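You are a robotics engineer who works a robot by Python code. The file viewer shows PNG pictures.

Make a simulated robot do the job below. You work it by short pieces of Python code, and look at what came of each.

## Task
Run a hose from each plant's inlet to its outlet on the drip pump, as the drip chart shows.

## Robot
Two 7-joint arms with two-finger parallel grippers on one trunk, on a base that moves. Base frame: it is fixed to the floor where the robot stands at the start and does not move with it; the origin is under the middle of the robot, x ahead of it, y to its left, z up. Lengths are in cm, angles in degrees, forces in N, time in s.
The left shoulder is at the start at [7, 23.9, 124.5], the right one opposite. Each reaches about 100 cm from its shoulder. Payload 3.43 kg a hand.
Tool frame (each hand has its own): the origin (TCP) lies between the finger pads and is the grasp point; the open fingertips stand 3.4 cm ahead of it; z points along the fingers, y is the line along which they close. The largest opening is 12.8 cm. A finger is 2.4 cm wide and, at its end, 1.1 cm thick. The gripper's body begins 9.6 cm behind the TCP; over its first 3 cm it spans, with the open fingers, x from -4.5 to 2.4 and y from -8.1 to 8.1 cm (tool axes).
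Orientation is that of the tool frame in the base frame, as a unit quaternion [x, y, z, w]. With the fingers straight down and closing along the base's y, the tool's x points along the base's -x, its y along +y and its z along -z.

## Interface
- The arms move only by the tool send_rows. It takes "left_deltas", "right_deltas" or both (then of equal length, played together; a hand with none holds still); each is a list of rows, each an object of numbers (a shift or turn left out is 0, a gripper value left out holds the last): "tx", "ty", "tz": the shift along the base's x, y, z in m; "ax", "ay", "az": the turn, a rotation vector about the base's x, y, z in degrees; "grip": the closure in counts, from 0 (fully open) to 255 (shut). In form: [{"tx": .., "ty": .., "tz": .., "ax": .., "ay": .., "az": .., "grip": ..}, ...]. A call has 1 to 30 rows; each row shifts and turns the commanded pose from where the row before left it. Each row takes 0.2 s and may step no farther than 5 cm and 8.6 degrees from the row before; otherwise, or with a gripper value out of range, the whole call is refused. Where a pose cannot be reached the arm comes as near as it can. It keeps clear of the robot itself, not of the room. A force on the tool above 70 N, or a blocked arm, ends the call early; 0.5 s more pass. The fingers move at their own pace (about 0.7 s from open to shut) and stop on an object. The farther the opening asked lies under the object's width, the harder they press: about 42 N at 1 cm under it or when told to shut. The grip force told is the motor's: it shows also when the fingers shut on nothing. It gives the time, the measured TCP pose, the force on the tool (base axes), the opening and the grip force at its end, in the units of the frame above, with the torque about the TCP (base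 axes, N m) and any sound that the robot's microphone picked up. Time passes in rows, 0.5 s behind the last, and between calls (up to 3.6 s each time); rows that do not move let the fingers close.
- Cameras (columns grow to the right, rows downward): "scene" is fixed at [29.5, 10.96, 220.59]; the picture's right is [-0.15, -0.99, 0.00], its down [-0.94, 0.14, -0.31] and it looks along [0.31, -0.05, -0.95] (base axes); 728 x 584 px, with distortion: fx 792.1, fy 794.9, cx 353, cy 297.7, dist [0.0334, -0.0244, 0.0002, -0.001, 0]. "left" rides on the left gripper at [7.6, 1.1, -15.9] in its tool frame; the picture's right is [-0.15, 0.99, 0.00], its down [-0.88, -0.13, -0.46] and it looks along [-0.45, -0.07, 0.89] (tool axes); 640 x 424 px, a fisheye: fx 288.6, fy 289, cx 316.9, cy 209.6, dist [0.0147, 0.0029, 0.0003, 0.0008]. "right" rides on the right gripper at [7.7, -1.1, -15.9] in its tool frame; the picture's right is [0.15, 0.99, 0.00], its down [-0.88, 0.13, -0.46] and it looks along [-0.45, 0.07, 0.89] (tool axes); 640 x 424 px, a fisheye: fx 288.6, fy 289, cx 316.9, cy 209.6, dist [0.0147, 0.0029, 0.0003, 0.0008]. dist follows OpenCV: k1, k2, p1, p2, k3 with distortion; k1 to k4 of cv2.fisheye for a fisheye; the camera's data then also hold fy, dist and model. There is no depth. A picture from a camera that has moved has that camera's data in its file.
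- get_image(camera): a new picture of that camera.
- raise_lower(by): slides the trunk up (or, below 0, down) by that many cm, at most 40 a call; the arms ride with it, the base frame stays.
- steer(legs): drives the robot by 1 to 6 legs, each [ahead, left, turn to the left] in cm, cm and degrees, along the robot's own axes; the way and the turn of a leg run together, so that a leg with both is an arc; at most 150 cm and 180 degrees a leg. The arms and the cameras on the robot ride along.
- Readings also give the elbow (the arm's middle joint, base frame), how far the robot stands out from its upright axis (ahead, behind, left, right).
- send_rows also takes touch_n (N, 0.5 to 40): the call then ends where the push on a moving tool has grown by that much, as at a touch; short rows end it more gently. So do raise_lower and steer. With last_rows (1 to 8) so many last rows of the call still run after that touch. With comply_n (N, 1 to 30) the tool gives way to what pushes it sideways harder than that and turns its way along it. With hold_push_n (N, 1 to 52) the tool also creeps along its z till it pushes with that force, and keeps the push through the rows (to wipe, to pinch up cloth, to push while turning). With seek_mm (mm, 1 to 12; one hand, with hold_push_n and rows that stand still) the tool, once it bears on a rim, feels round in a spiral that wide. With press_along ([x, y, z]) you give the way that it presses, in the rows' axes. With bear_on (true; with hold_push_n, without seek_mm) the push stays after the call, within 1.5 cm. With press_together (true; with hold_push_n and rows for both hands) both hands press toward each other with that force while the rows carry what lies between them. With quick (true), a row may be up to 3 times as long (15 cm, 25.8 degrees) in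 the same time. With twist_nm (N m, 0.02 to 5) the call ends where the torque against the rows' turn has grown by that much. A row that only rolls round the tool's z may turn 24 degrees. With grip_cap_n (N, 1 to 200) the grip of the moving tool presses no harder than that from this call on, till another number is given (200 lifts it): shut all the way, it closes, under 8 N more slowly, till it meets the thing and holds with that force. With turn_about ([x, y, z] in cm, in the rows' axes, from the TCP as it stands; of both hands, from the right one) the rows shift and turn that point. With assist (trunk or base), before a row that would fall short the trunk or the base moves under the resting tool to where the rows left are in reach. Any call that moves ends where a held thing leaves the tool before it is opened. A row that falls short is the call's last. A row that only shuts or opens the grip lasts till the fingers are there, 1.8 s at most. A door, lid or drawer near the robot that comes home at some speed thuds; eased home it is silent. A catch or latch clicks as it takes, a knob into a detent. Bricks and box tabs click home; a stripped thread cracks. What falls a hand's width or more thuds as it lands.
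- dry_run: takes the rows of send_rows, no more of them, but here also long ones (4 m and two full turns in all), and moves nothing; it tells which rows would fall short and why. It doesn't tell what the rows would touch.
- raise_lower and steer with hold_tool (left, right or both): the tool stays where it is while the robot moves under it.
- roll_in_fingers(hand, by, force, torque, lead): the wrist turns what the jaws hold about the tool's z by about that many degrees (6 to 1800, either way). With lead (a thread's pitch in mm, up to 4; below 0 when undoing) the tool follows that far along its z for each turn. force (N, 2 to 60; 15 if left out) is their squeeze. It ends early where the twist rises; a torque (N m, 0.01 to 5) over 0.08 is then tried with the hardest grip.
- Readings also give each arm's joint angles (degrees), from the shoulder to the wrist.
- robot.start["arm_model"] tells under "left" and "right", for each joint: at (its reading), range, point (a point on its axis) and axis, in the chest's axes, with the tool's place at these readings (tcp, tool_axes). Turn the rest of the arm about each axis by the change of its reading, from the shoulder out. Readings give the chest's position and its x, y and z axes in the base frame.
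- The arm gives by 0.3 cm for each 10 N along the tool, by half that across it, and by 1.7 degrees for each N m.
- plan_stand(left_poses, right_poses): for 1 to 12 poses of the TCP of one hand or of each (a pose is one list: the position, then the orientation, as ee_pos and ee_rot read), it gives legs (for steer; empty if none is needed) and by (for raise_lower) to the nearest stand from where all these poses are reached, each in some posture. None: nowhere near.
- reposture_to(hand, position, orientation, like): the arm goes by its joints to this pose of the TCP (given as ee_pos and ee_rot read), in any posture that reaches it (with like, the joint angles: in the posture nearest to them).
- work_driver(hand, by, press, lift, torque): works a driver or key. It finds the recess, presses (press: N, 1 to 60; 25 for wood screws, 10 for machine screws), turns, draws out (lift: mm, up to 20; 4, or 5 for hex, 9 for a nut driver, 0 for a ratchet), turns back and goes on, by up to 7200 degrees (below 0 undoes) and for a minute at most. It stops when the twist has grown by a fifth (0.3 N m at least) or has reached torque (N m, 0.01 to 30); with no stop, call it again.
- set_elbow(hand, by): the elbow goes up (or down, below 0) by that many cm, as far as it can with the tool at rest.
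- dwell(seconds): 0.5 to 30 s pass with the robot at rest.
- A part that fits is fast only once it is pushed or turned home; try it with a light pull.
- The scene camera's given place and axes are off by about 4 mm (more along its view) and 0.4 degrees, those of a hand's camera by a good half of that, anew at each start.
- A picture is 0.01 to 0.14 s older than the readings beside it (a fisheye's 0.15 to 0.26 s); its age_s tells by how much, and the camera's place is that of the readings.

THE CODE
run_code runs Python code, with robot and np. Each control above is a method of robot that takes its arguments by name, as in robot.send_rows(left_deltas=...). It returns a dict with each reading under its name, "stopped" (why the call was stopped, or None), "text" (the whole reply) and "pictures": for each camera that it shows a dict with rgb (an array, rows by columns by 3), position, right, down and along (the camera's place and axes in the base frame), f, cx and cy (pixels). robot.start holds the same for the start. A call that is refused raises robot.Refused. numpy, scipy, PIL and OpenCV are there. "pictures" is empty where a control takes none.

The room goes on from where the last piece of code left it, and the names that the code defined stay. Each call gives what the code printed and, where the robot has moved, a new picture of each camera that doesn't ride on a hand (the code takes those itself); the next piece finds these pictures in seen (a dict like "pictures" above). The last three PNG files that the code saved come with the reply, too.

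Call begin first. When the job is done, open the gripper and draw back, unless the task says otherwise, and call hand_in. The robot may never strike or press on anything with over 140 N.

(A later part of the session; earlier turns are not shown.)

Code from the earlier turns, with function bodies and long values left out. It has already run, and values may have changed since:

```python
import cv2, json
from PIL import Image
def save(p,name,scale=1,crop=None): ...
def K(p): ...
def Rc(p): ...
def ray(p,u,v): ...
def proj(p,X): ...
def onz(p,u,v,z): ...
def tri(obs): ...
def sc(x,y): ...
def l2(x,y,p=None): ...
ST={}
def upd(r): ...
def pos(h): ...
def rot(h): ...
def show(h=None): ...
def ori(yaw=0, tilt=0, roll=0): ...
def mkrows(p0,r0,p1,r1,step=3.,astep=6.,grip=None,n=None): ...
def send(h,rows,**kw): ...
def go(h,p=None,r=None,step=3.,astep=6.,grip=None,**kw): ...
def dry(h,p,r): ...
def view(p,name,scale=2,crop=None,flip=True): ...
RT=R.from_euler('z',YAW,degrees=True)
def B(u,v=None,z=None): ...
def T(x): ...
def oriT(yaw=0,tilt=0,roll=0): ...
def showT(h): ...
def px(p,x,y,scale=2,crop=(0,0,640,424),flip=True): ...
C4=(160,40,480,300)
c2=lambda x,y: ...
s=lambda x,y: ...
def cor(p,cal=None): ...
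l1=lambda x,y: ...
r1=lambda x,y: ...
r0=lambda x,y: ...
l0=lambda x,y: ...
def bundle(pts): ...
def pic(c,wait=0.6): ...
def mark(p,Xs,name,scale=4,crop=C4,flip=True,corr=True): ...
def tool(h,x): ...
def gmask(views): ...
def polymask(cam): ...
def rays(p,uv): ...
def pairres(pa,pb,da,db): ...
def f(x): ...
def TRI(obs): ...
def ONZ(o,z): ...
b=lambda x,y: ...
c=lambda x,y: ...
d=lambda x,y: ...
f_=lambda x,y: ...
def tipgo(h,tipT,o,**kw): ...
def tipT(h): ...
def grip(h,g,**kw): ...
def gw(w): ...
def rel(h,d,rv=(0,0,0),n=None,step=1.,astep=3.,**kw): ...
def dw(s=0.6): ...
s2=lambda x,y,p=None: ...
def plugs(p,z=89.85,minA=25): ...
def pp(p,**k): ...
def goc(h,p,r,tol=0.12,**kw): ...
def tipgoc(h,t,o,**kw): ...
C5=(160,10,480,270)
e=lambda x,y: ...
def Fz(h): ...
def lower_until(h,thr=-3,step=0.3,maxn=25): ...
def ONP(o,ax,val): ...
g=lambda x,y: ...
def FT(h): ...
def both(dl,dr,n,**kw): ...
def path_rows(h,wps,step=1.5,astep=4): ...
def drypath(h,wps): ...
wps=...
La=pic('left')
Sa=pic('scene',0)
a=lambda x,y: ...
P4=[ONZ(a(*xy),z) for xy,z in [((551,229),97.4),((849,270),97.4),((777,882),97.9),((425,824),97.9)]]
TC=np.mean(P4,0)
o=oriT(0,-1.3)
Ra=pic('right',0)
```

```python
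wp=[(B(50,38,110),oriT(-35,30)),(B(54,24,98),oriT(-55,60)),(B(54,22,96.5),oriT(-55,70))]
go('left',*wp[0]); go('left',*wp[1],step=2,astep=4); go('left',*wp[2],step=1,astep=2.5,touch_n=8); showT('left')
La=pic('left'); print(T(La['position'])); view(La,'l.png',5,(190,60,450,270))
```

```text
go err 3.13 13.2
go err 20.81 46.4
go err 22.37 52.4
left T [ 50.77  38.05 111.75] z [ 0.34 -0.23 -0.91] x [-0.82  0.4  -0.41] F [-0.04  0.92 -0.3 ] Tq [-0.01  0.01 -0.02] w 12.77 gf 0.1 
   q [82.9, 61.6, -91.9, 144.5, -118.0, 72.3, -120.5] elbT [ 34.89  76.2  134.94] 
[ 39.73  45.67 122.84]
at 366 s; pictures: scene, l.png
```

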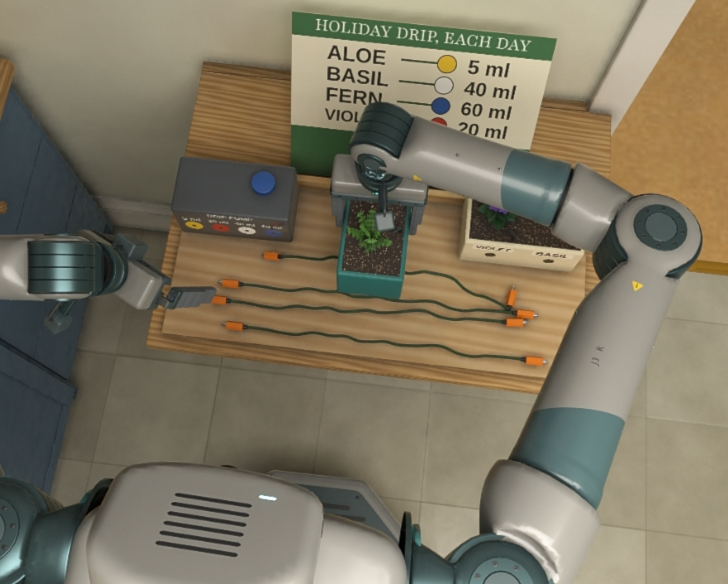

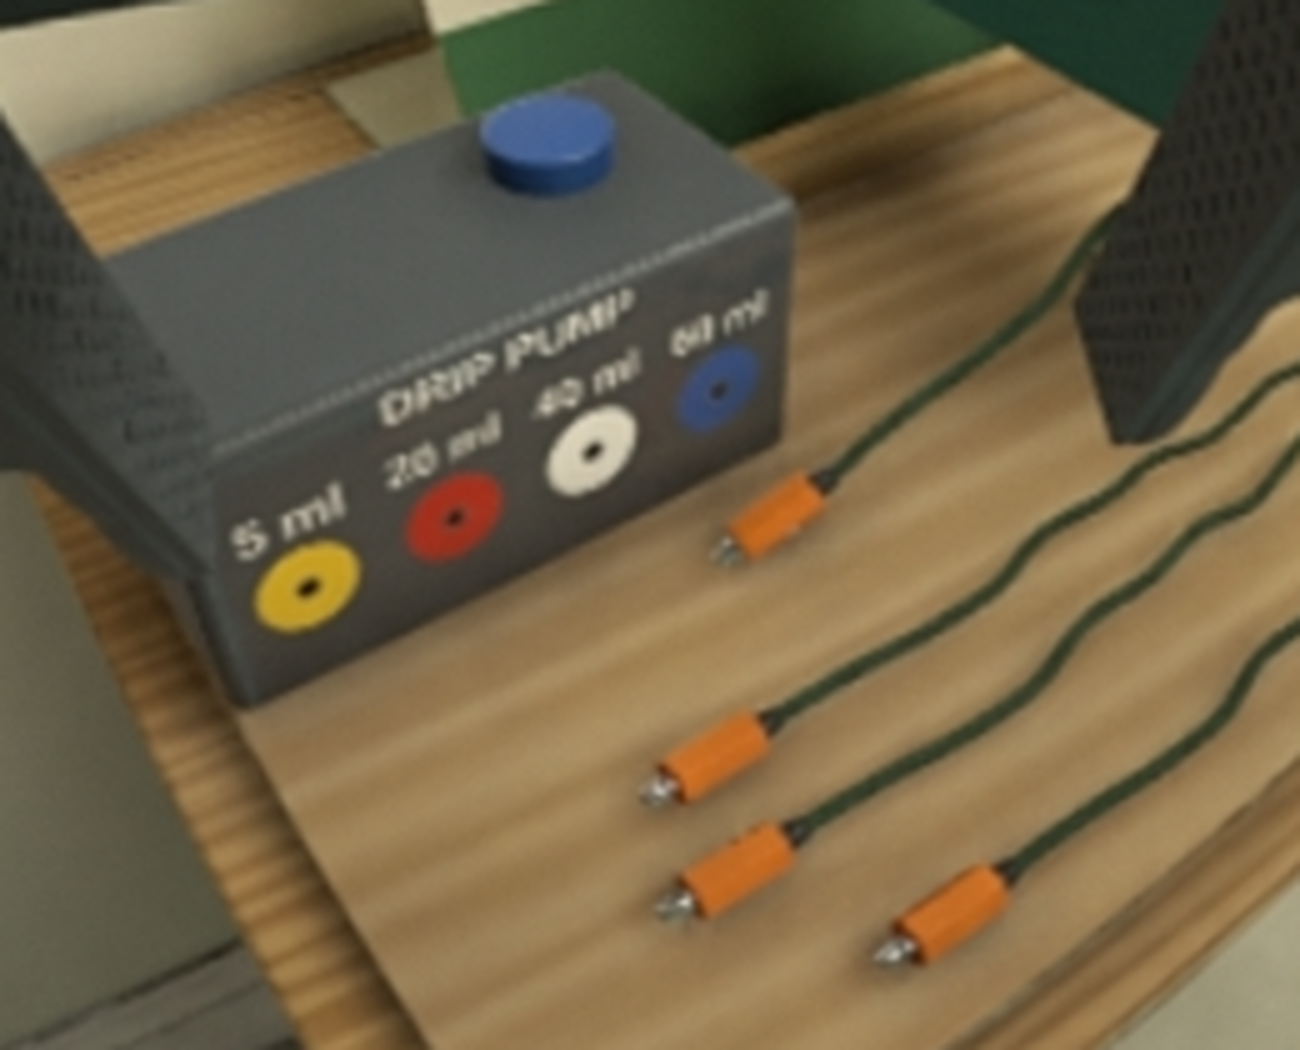

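```python
def gos(h,p,r,**kw):
    t=dry(h,p,r)
    if 'short' in t: print('NOT MOVED',t); return False
    go(h,p,r,**kw); return not ST['stopped']
ok=gos('left',B(53,30,103),oriT(-40,25),step=2) and gos('left',B(54,24,98),oriT(-55,60),step=2,astep=4) and gos('left',B(54,22,96.5),oriT(-55,70),step=1,astep=2.5,touch_n=8)
showT('left')
La=pic('left'); print(T(La['position'])); view(La,'l.png',5,(190,60,450,270))
```

```text
left T [53.98 21.9  96.44] z [ 0.54 -0.77 -0.34] x [-0.2   0.28 -0.94] F [0.82 0.01 0.2 ] Tq [ 0.01 -0.02  0.  ] w 12.77 gf 0.0 
   q [19.7, 46.1, -61.5, 120.8, -165.3, 19.4, -155.1] elbT [ 24.07  68.98 108.68] 
[44.88 37.03 94.73]
at 372 s; pictures: scene, l.png
```

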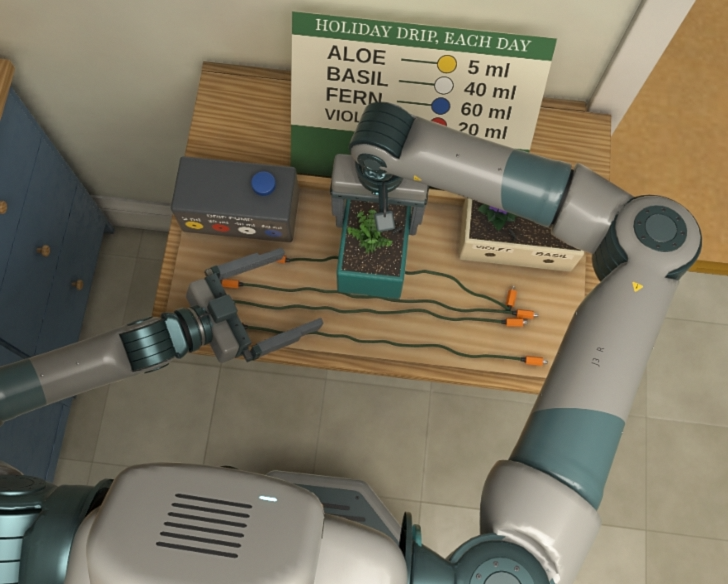

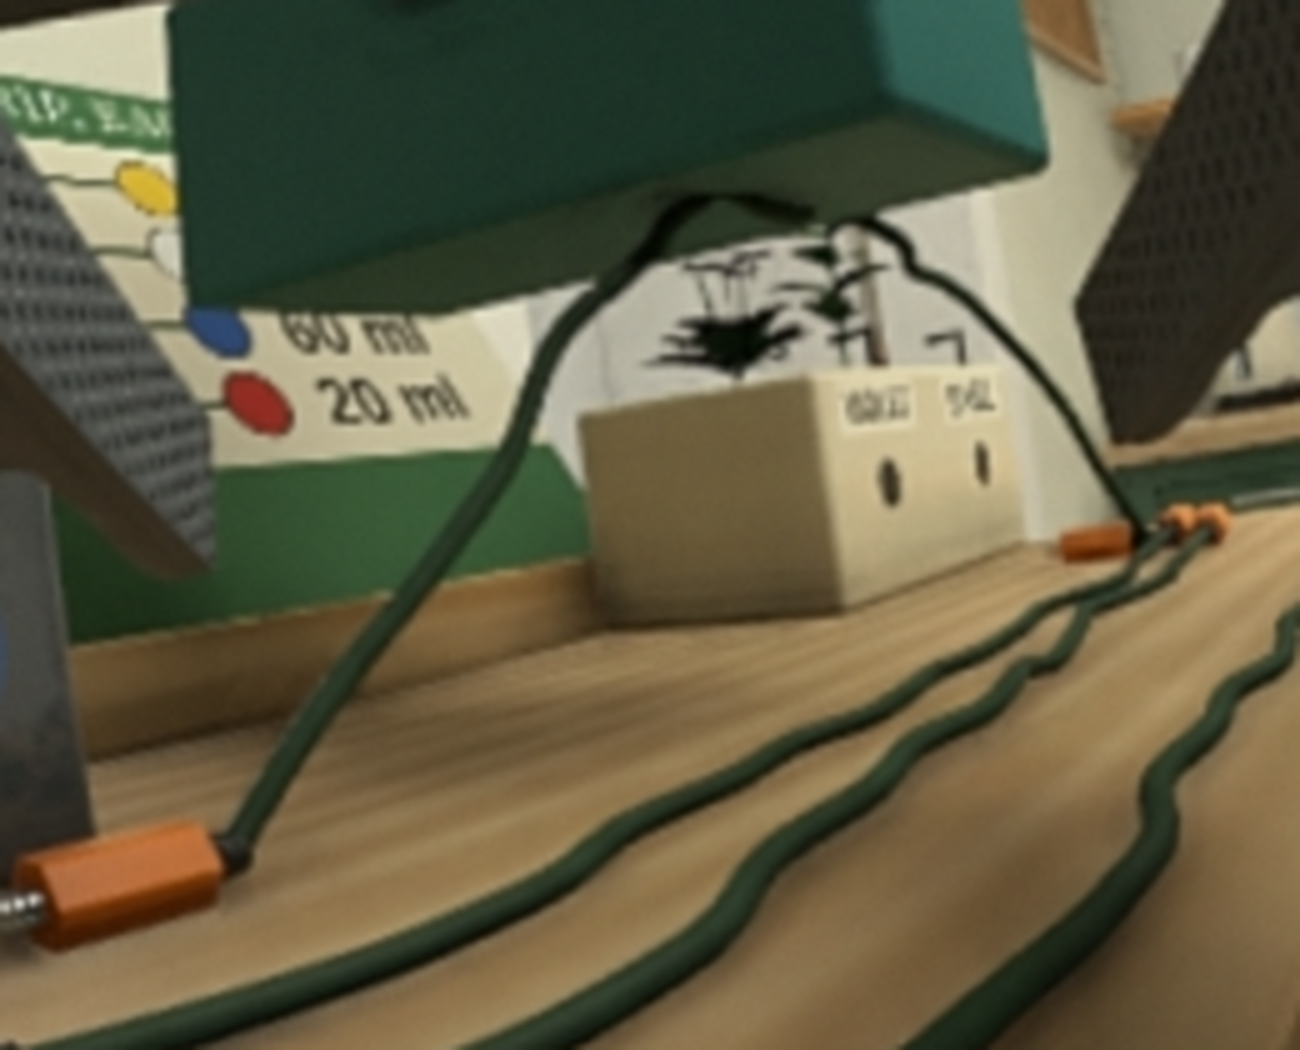

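```python
def gam(p,name,crop,scale,gain=140,g=0.7):
    im=p['rgb'][crop[1]:crop[3],crop[0]:crop[2]][::-1,::-1].astype(float); im=np.clip(255*(im/gain)**g,0,255).astype(np.uint8)
    Image.fromarray(im).resize((im.shape[1]*scale,im.shape[0]*scale),Image.BICUBIC).save(name)
gam(La,'l.png',(250,200,340,250),14)
g=lambda x,y:px(La,x,y,5,(190,60,450,270))
zb=100.6
for xy in [(885,100),(1047,165),(190,305),(700,200),(810,215),(830,228),(862,218)]: print(xy,ONP(g(*xy),2,zb))
print(ONP(g(885,100),1,13.0),ONP(g(1047,165),1,2.8))
for xy in [(700,200),(810,215),(830,228),(862,218),(905,245)]: print(xy,ONP(g(*xy),0,59))
```

```text
(885, 100) [ 53.95  13.64 100.6 ]
(1047, 165) [ 53.99   3.67 100.6 ]
(190, 305) [ 73.88  12.53 100.6 ]
(700, 200) [ 60.36   9.25 100.6 ]
(810, 215) [ 60.06   4.31 100.6 ]
(830, 228) [ 60.73   1.72 100.6 ]
(862, 218) [ 59.59   2.15 100.6 ]
[ 54.2   13.   100.76] [ 54.22   2.8  100.75]
(700, 200) [ 59.    11.68 100.08]
(810, 215) [ 59.     6.59 100.19]
(830, 228) [59.    5.59 99.95]
(862, 218) [ 59.     3.55 100.36]
(905, 245) [59.    0.91 99.84]
at 372 s; pictures: l.png
```

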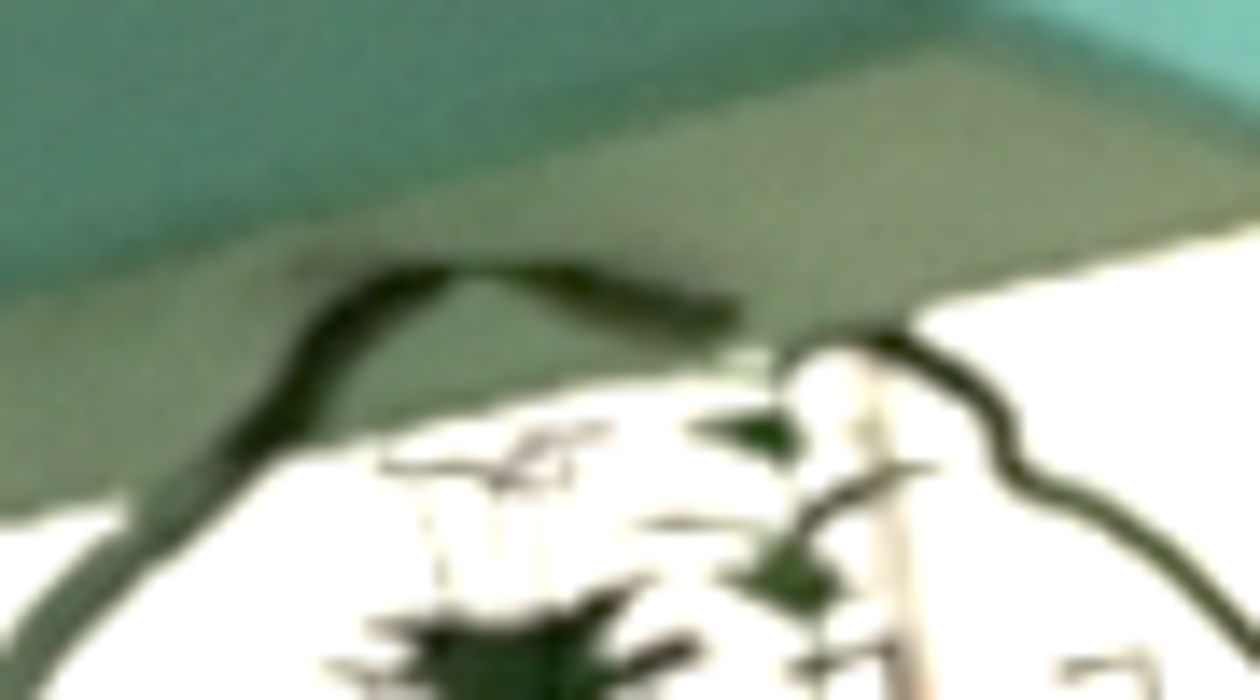

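```python
LA1=La
ok=gos('left',B(58.5,21,98.5),oriT(-75,62),step=1.5,astep=3,grip=gw(4),touch_n=6); showT('left')
La=pic('left'); LA2=La; print(T(La['position'])); view(La,'l.png',5,(190,60,450,270))
g1=lambda x,y:px(LA1,x,y,5,(190,60,450,270))
for xy in [(660,240),(600,292),(550,355),(515,450)]: print(xy,ONP(g1(*xy),0,60),ONP(g1(*xy),0,61))
```

```text
left T [58.58 21.13 98.53] z [ 0.24 -0.85 -0.46] x [-0.12  0.45 -0.89] F [-0.57 -0.57 -0.5 ] Tq [-0.03 -0.02  0.  ] w 3.99 gf 0.0 
   q [70.8, 45.4, -112.1, 110.4, -135.6, 0.5, -162.8] elbT [ 41.67  68.74 126.37] 
[54.99 38.31 99.09]
(660, 240) [60.   11.79 99.46] [61.   10.13 99.77]
(600, 292) [60.   14.23 98.3 ] [61.   12.73 98.53]
(550, 355) [60.   16.08 97.1 ] [61.   14.71 97.26]
(515, 450) [60.   17.44 95.48] [61.   16.15 95.53]
at 375 s; pictures: scene, l.png
```

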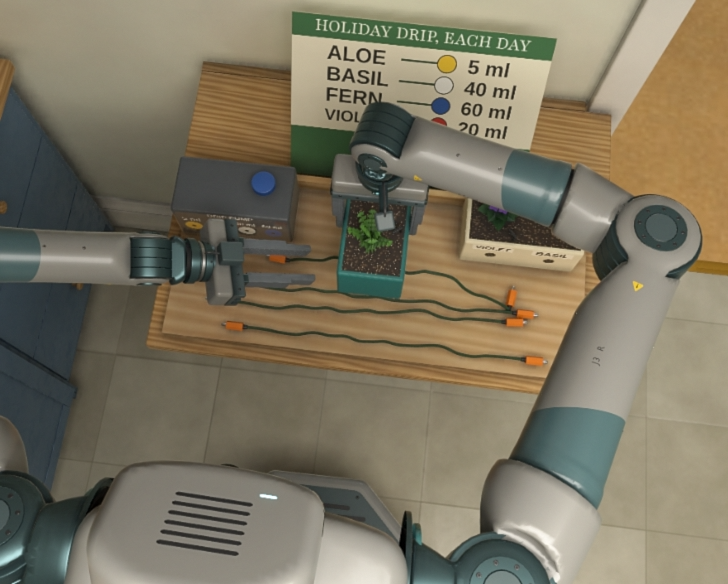

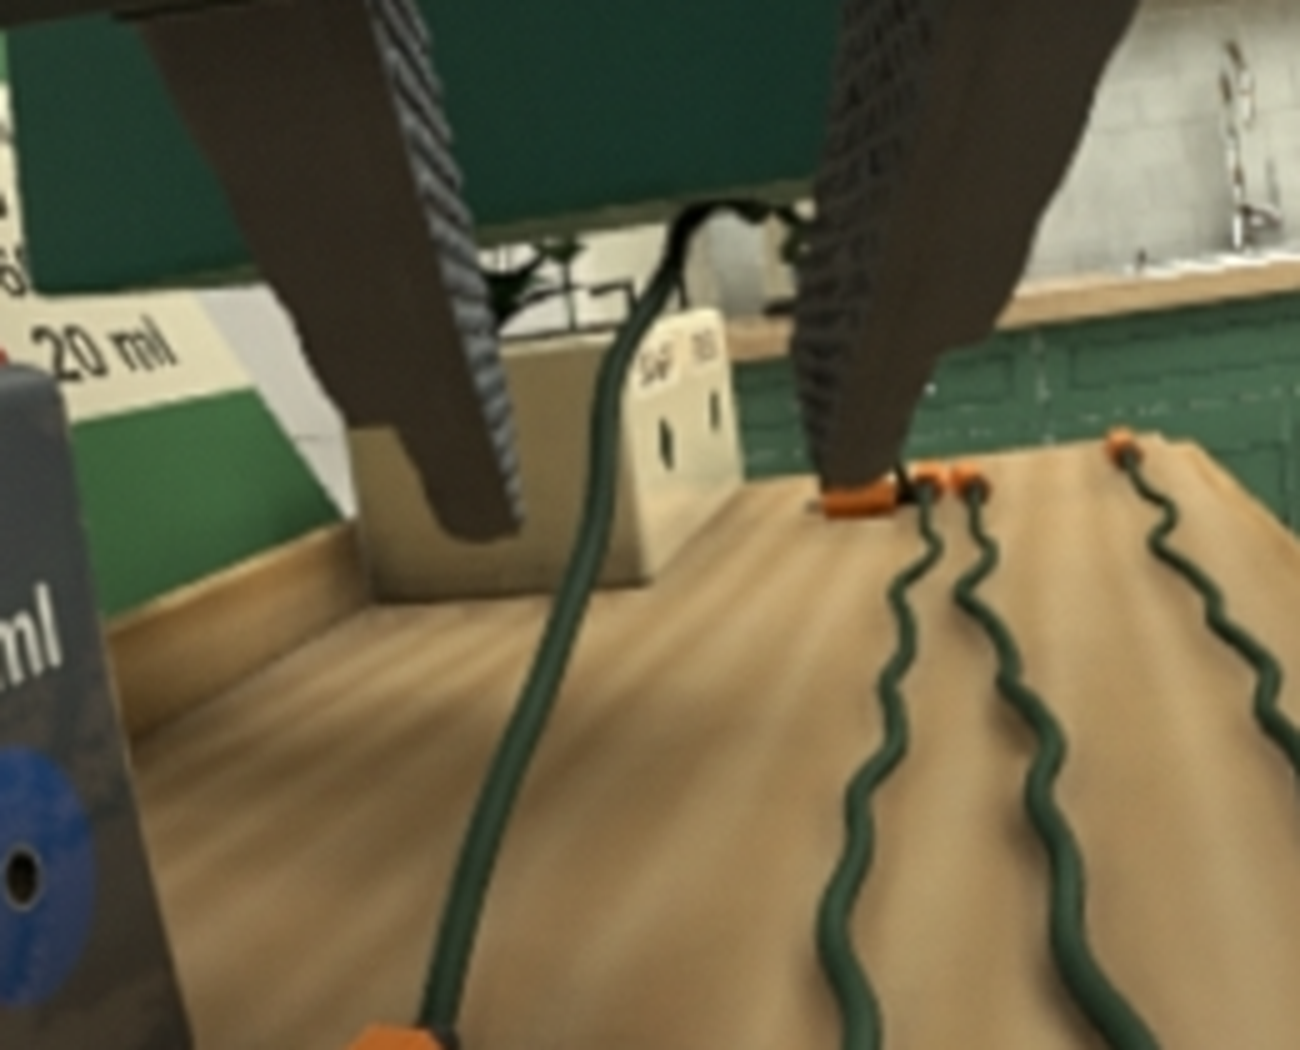

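```python
g2=lambda x,y:px(LA2,x,y,5,(190,60,450,270))
poly2=np.array([(720,205),(690,220),(672,265),(635,320),(605,390),(598,500),(570,610),(510,770),(460,920),(440,1020)],float)
dense=np.vstack([np.linspace(a_,b_,20) for a_,b_ in zip(poly2[:-1],poly2[1:])])
def triL(o1):
    best=min(((TRI([o1,g2(*q)])) for q in dense),key=lambda t:t[1][0]); return best
for xy in [(700,200),(660,240),(600,292),(550,355),(515,450),(400,610),(245,840)]: print(xy,*triL(g1(*xy)))
```

```text
(700, 200) [ 59.47  10.85 100.26] [0.0, 0.0]
(660, 240) [60.16 11.53 99.5 ] [0.01, 0.01]
(600, 292) [60.7  13.19 98.45] [0.01, 0.01]
(550, 355) [61.11 14.57 97.26] [0.02, 0.02]
(515, 450) [61.18 15.93 95.53] [0.01, 0.01]
(400, 610) [61.78 18.88 93.06] [0.01, 0.01]
(245, 840) [62.47 22.36 89.98] [0.05, 0.05]
at 375 s; pictures: none, as the robot has not moved
```

```python
o=oriT(-70,62)
tgt=B(60.8,13.4,98.2)-o.apply([0,0,2.4])
ok=gos('left',tgt,o,step=1,astep=3,grip=gw(3),touch_n=4); showT('left')
La=pic('left'); view(La,'l.png',5,(190,60,450,270))
if ok:
    grip('left',gw(1.0)); grip('left',255,grip_cap_n=30); showT('left'); showT('right')
    La=pic('left'); view(La,'l2.png',5,(190,60,450,270))
```

```text
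left T [60.2  15.28 99.42] z [ 0.3  -0.83 -0.47] x [-0.16  0.44 -0.88] F [-0.19 -0.46  0.1 ] Tq [ 0.01  0.03 -0.02] w 3.02 gf 0.1 
   q [60.5, 40.3, -95.9, 110.7, -139.8, 14.3, -159.1] elbT [ 41.95  65.37 120.66] 
left T [60.07 15.24 99.42] z [ 0.3  -0.83 -0.47] x [-0.16  0.44 -0.88] F [-2.37 -0.43  0.2 ] Tq [ 0.01 -0.01 -0.11] w 0.46 gf 26.8 
   q [60.3, 40.3, -95.7, 110.9, -139.9, 14.5, -159.0] elbT [ 41.67  65.52 120.78] 
right T [ 63.99   7.85 109.51] z [ 0.01  0.01 -1.  ] x [-1.    0.01 -0.01] F [  1.24   1.16 -16.5 ] Tq [ 0.03 -0.27 -0.08] w 10.2 gf 41.9 
   q [85.0, 26.8, -90.3, 102.1, -95.8, 88.0, -104.1] elbT [ 51.14 -24.   134.57]
at 381 s; pictures: scene, l.png, l2.png
```

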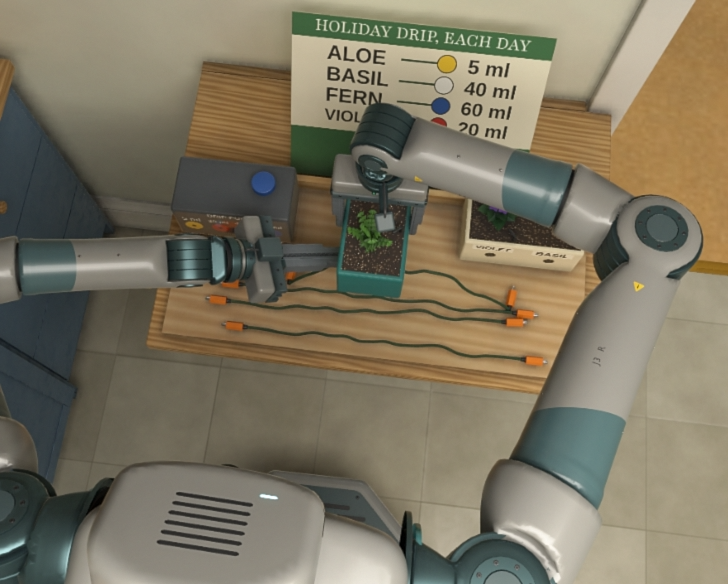

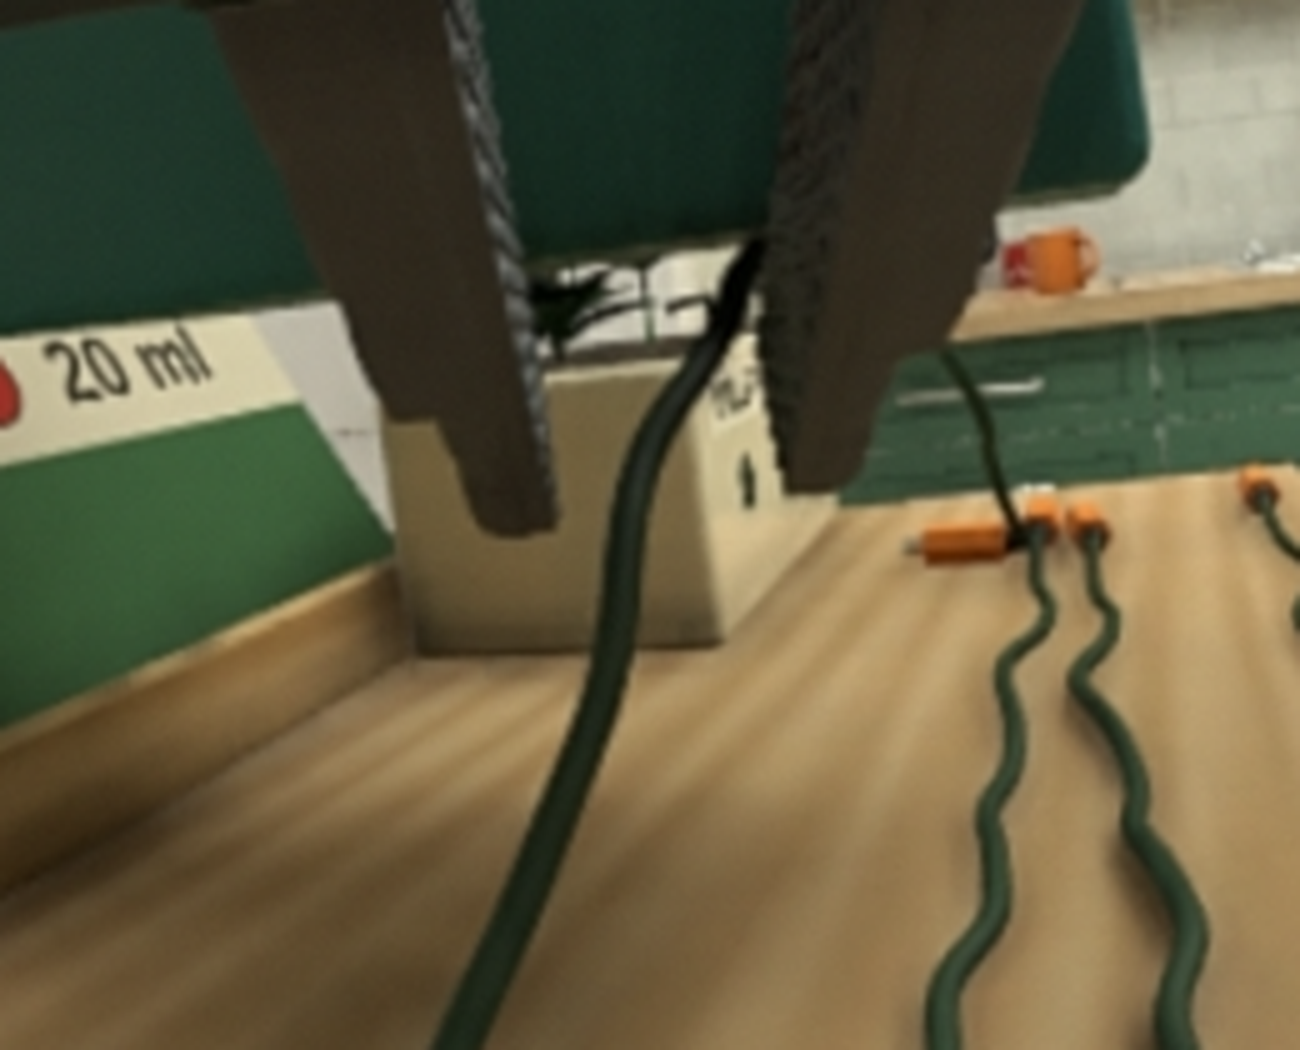

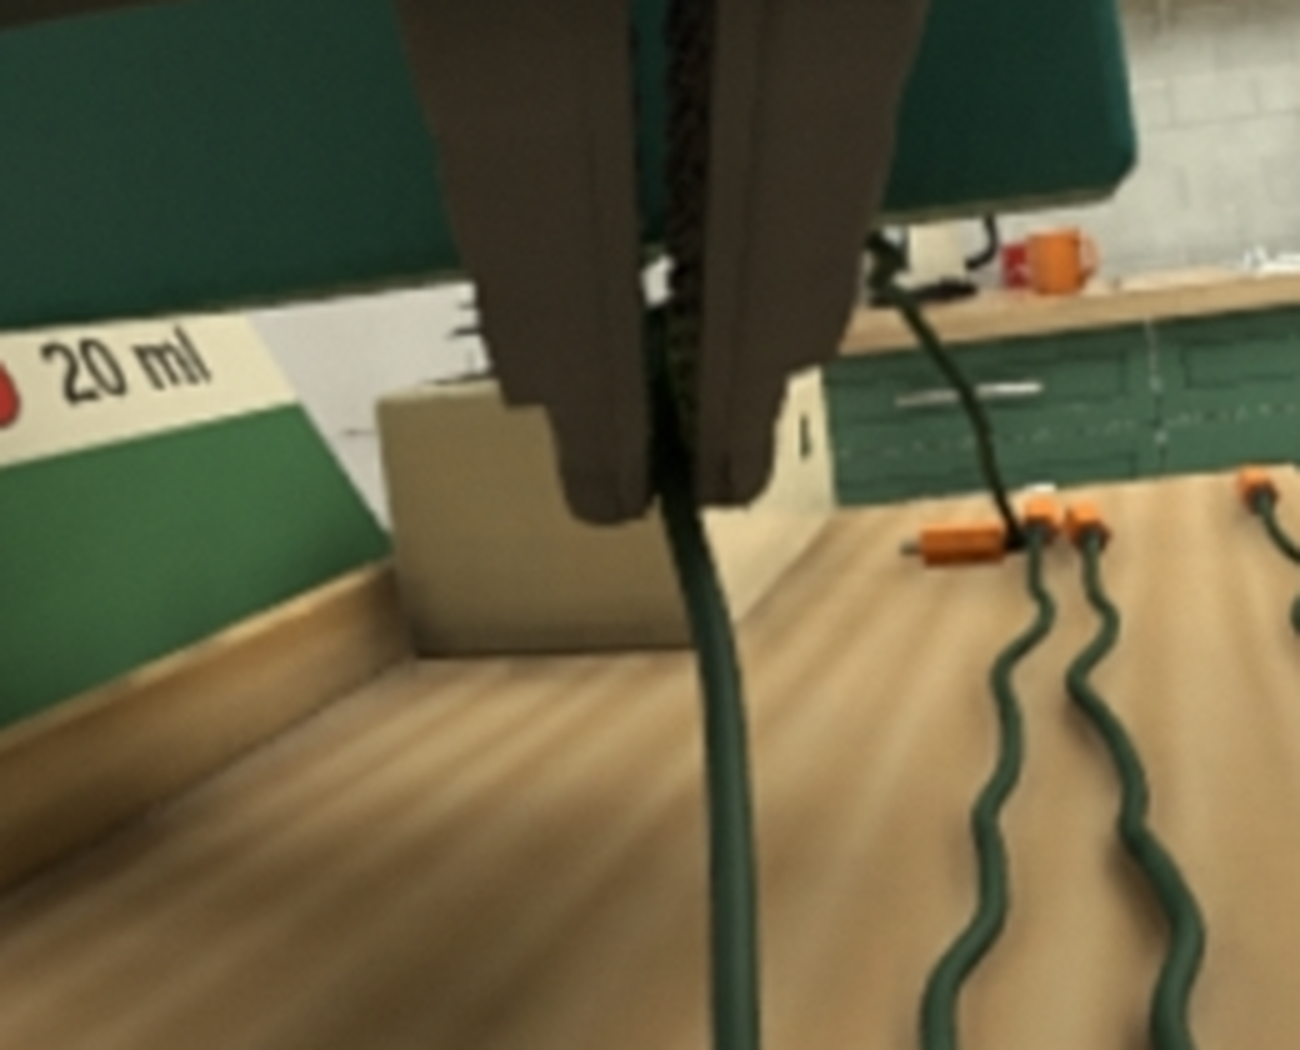

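```python
W=np.array([60.1,4.0,100.6])
def pinchT(h='left'): return T(tool(h,[0,0,2.4]))
def togo(t,o,**kw): return go('left',B(*t)-o.apply([0,0,2.4]),o,**kw)
d0=pinchT()-W; r0=np.linalg.norm(d0); d0/=r0; d1=np.array([-0.42,0.45,-0.79]); d1/=np.linalg.norm(d1); print(r0,d0)
def rep(): print(pinchT(),'r %.2f'%np.linalg.norm(pinchT()-W),FT('left'),'|',FT('right'),RT.inv().apply(ST['right_ft_torque']),ST['left_width'])
for s_ in (0.2,0.4,0.6,0.8,1.0):
    d=d0*(1-s_)+d1*s_; d/=np.linalg.norm(d)
    togo(W+d*(r0-0.4),oriT(-70,62-10*s_),step=0.5,astep=2,touch_n=8); st=ST['stopped']; dw(0.5); rep()
    if st or np.linalg.norm(FT('left'))>8: break
La=pic('left',0); view(La,'l.png',5,(190,60,450,270))
```

```text
9.553513851955174 [ 0.07  0.97 -0.24]
[59.88 12.54 97.24] r 9.18 [-0.7 -0.5  3.2] | [  0.01   0.73 -20.6 ] [-0.05 -0.17 -0.05] 0.45
stopped: stopped in row 4 (left hand): the force on the tool changed by as much as was asked; the commanded pose now lies on the row's line, as far along as the tool got
[59.17 11.89 96.43] r 8.98 [ 1.78 -0.46  2.6 ] | [ -1.22   0.71 -18.5 ] [-0.08 -0.    0.03] 0.45
at 385 s; pictures: scene, l.png
```

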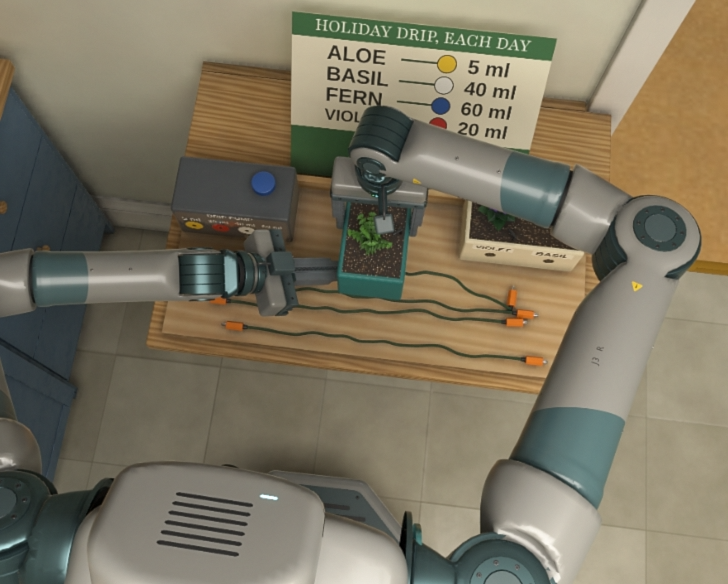

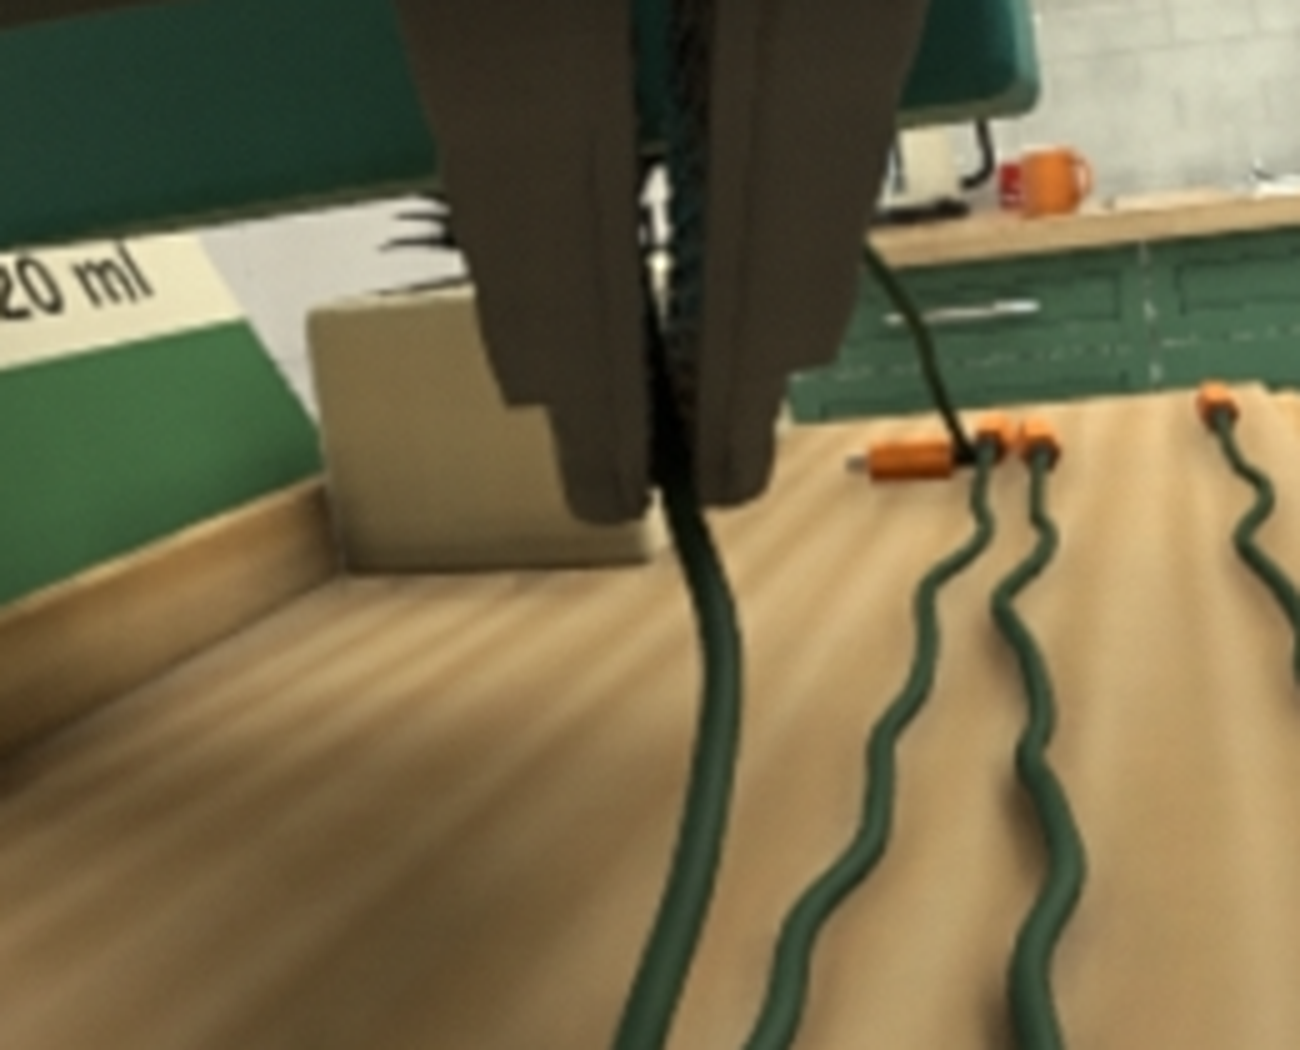

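```python
def arcstep(s_,rr):
    d=d0*(1-s_)+d1*s_; d/=np.linalg.norm(d); return W+d*rr,oriT(-70,62-10*s_)
last=0.33
cmd=pinchT()
for s_ in np.arange(0.4,1.01,0.075):
    t,o=arcstep(s_,r0-0.5)
    rel('left',t-cmd,RT.inv().apply((o*arcstep(last,1)[1].inv()).as_rotvec(degrees=True)),step=0.3,touch_n=16); cmd=t; last=s_
    st=ST['stopped']; dw(0.5); rep()
    if st or np.linalg.norm(FT('left'))>15: break
La=pic('left',0); view(La,'l.png',5,(190,60,450,270))
```

```text
[59.04 11.75 96.35] r 8.90 [ 2.22 -0.54  6.3 ] | [ -2.2   -0.28 -23.4 ] [-0.11 -0.12  0.03] 0.45
[58.69 11.5  96.02] r 8.90 [ 3.37  1.32 10.7 ] | [ -2.71  -0.31 -26.9 ] [-0.24 -0.15  0.05] 0.45
[58.19 11.1  95.82] r 8.77 [ 4.38  0.66 13.7 ] | [ -5.42  -1.04 -30.9 ] [-0.46 -0.13  0.14] 0.45
[58.11 10.58 95.48] r 8.57 [ 5.99  2.74 17.8 ] | [ -6.67  -2.93 -35.1 ] [-0.63 -0.21  0.24] 0.45
at 391 s; pictures: scene, l.png
```

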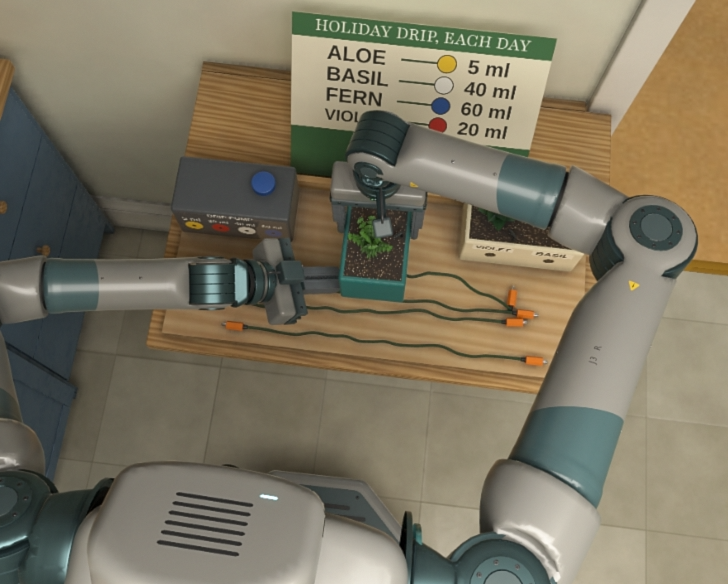

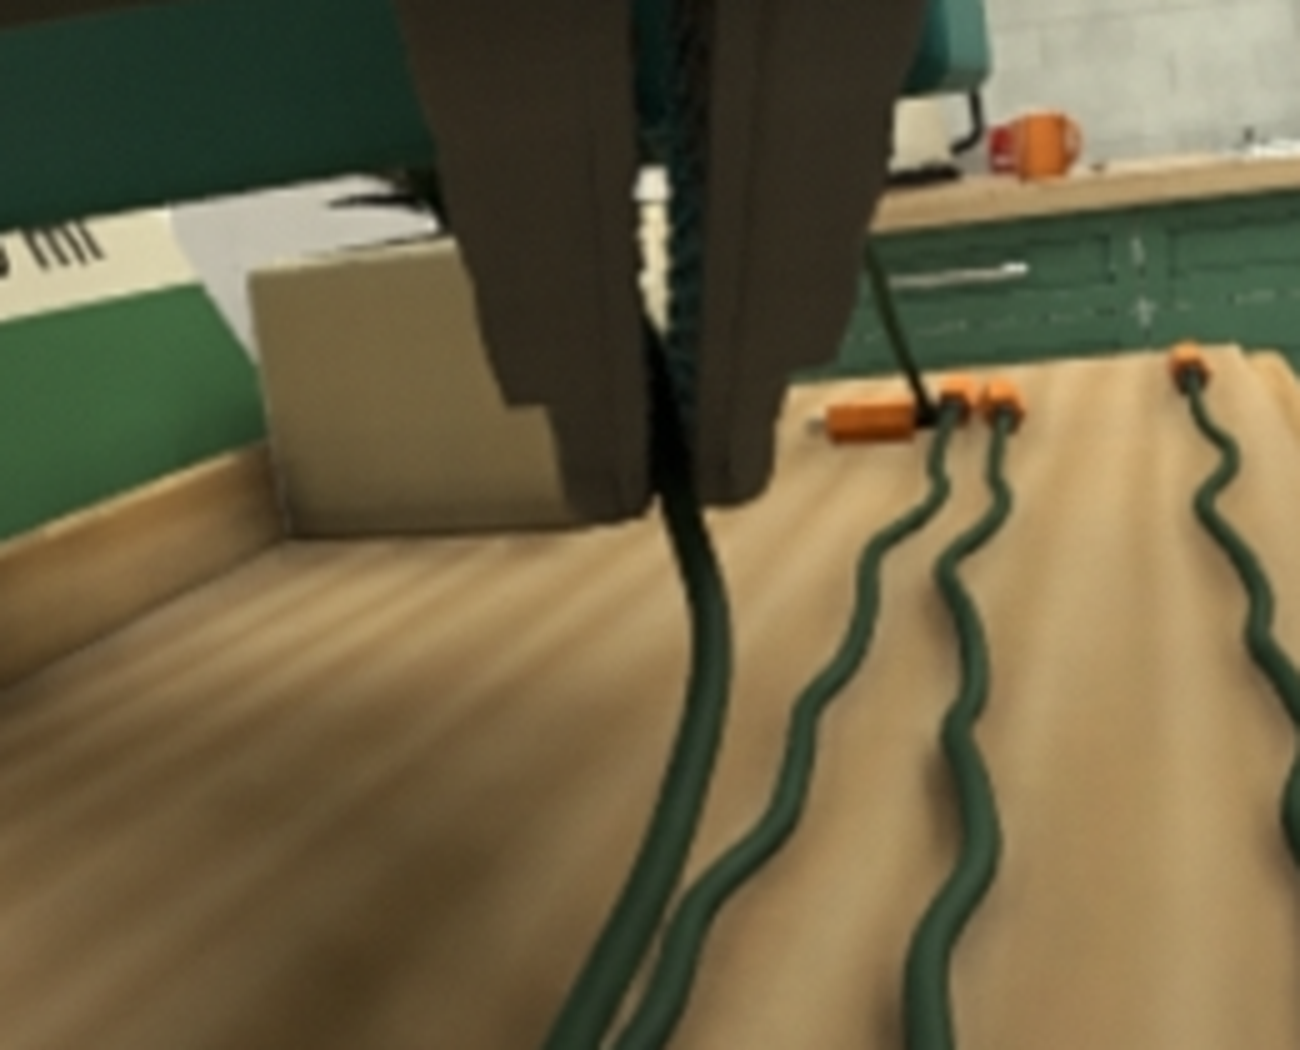

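```python
Ra0=pic('right',0)
for i in range(4): dw(3); rep()
Ra=pic('right',0)
g=lambda p:cv2.cvtColor(p['rgb'],cv2.COLOR_RGB2GRAY).astype(np.float32)[60:250,270:400]
print(cv2.phaseCorrelate(g(Ra0),g(Ra)))
view(Ra,'r.png',4,C4)
```

```text
[58.1  10.57 95.48] r 8.57 [ 6.76  1.81 18.2 ] | [ -6.79  -2.86 -34.  ] [-0.65 -0.17  0.25] 0.45
[58.1  10.57 95.48] r 8.57 [ 6.77  2.54 17.8 ] | [ -6.41  -2.75 -33.9 ] [-0.64 -0.13  0.25] 0.45
[58.1  10.57 95.48] r 8.57 [ 6.41  2.34 18.4 ] | [ -5.61  -2.64 -35.3 ] [-0.65 -0.14  0.26] 0.45
[58.1  10.57 95.48] r 8.57 [ 7.24  1.94 18.  ] | [ -5.44  -2.49 -34.7 ] [-0.64 -0.14  0.23] 0.45
((0.5397402436876177, -0.08551747567135237), 0.9812230460437728)
at 403 s; pictures: scene, r.png
```

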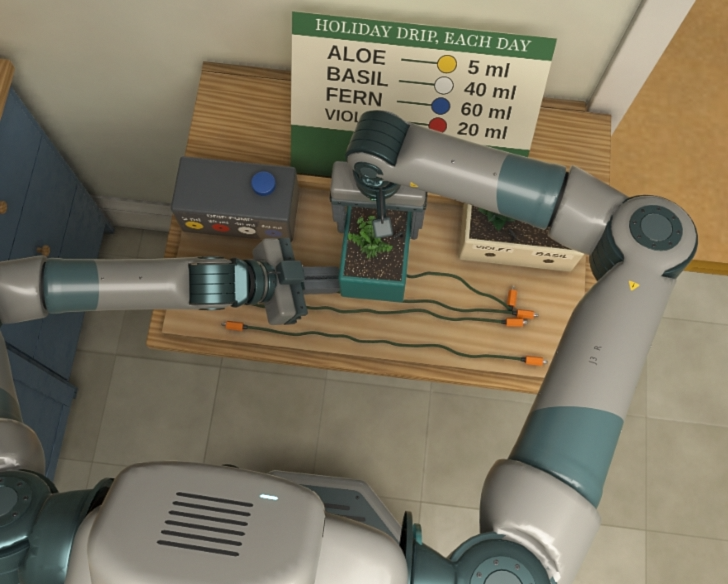

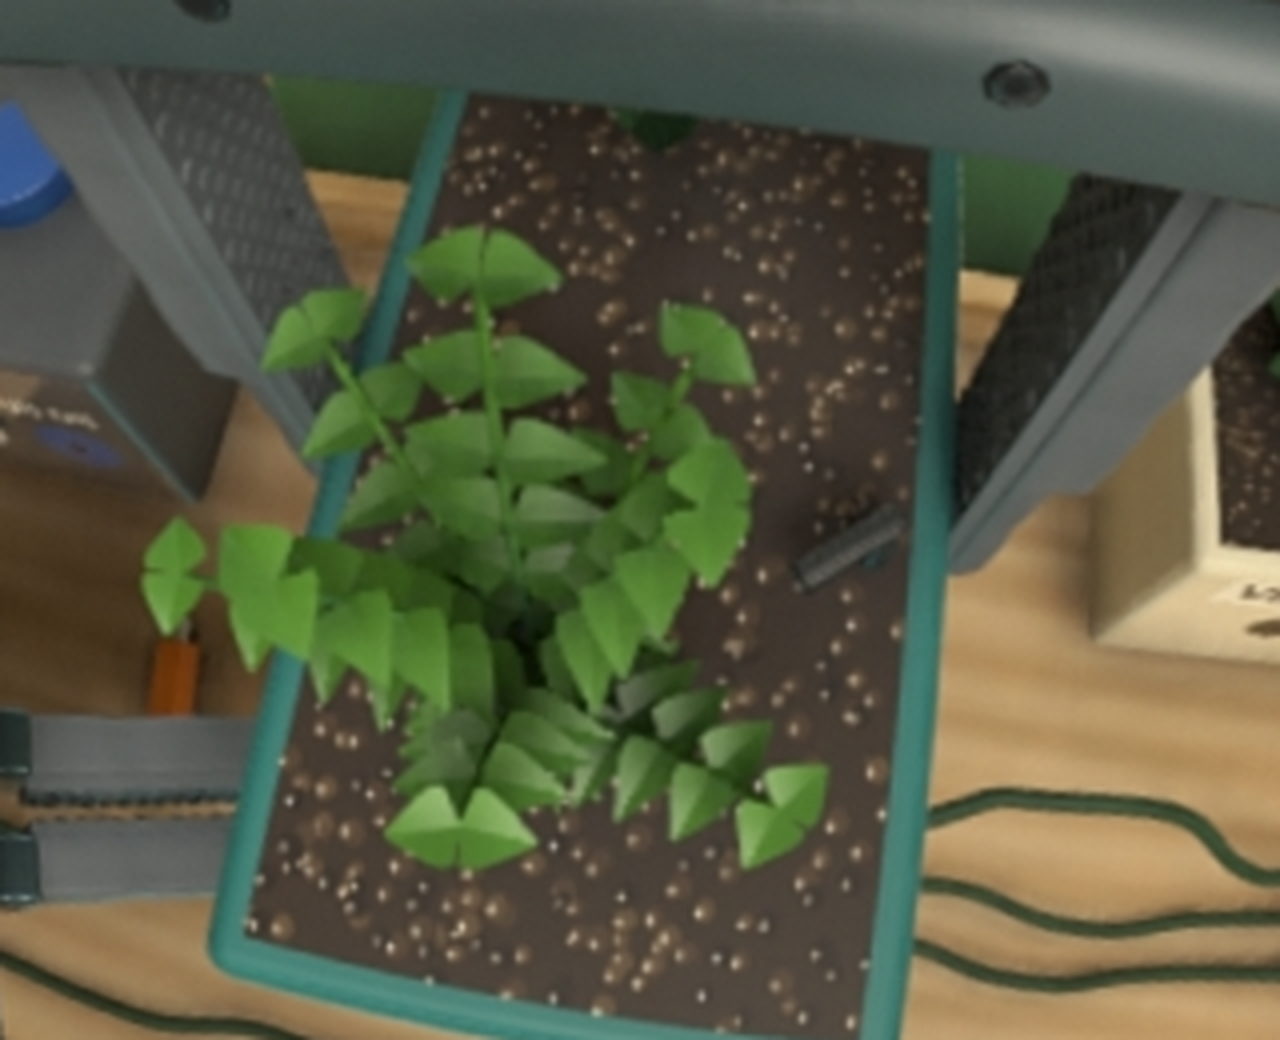

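```python
grip('left',255,grip_cap_n=200)
def slip():
    p=pic('right',0); return np.round(cv2.phaseCorrelate(g(Ra0),g(p))[0],1)
prev=np.linalg.norm(FT('left'))
for i in range(10):
    rel('left',(-0.35,0.1,0.0) if i<5 else (-0.25,0.05,-0.2),n=2); dw(0.5); rep(); sl=slip(); print('   slip px',sl)
    f=np.linalg.norm(FT('left'))
    if f<prev-6 or f>29 or np.abs(sl).max()>6 or ST['stopped']: break
    prev=f
La=pic('left',0); view(La,'l.png',5,(190,60,450,270))
```

```text
[57.86 10.73 95.65] r 8.65 [ 8.28  2.32 18.4 ] | [ -8.12  -1.76 -36.3 ] [-0.64 -0.06  0.29] 0.43
   slip px [ 0.5 -0.1]
[57.66 10.76 95.75] r 8.67 [ 9.33  1.88 19.3 ] | [-10.16  -1.89 -35.2 ] [-0.58  0.08  0.27] 0.44
   slip px [ 0.5 -0.1]
[57.38 10.87 95.66] r 8.89 [13.6   0.64 19.4 ] | [-11.27  -0.43 -36.2 ] [-0.52  0.19  0.32] 0.44
   slip px [ 0.6 -0.1]
[57.04 10.95 95.68] r 9.04 [13.55 -0.72 20.4 ] | [-13.64  -0.86 -36.2 ] [-0.46  0.33  0.31] 0.44
   slip px [ 0.5 -0.1]
[56.8  10.98 95.86] r 9.06 [14.75 -0.19 21.3 ] | [-14.92   0.04 -37.7 ] [-0.4   0.5   0.35] 0.44
   slip px [ 0.6 -0.1]
[56.75 11.1  95.72] r 9.24 [17.08  0.02 22.4 ] | [-17.01   0.51 -40.4 ] [-0.45  0.5   0.35] 0.44
   slip px [ 0.6 -0.2]
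[56.56 11.2  95.57] r 9.47 [19.98 -2.31 24.8 ] | [-18.66   1.63 -43.1 ] [-0.41  0.58  0.36] 0.44
   slip px [ 0.6 -0.3]
at 412 s; pictures: scene, l.png
```

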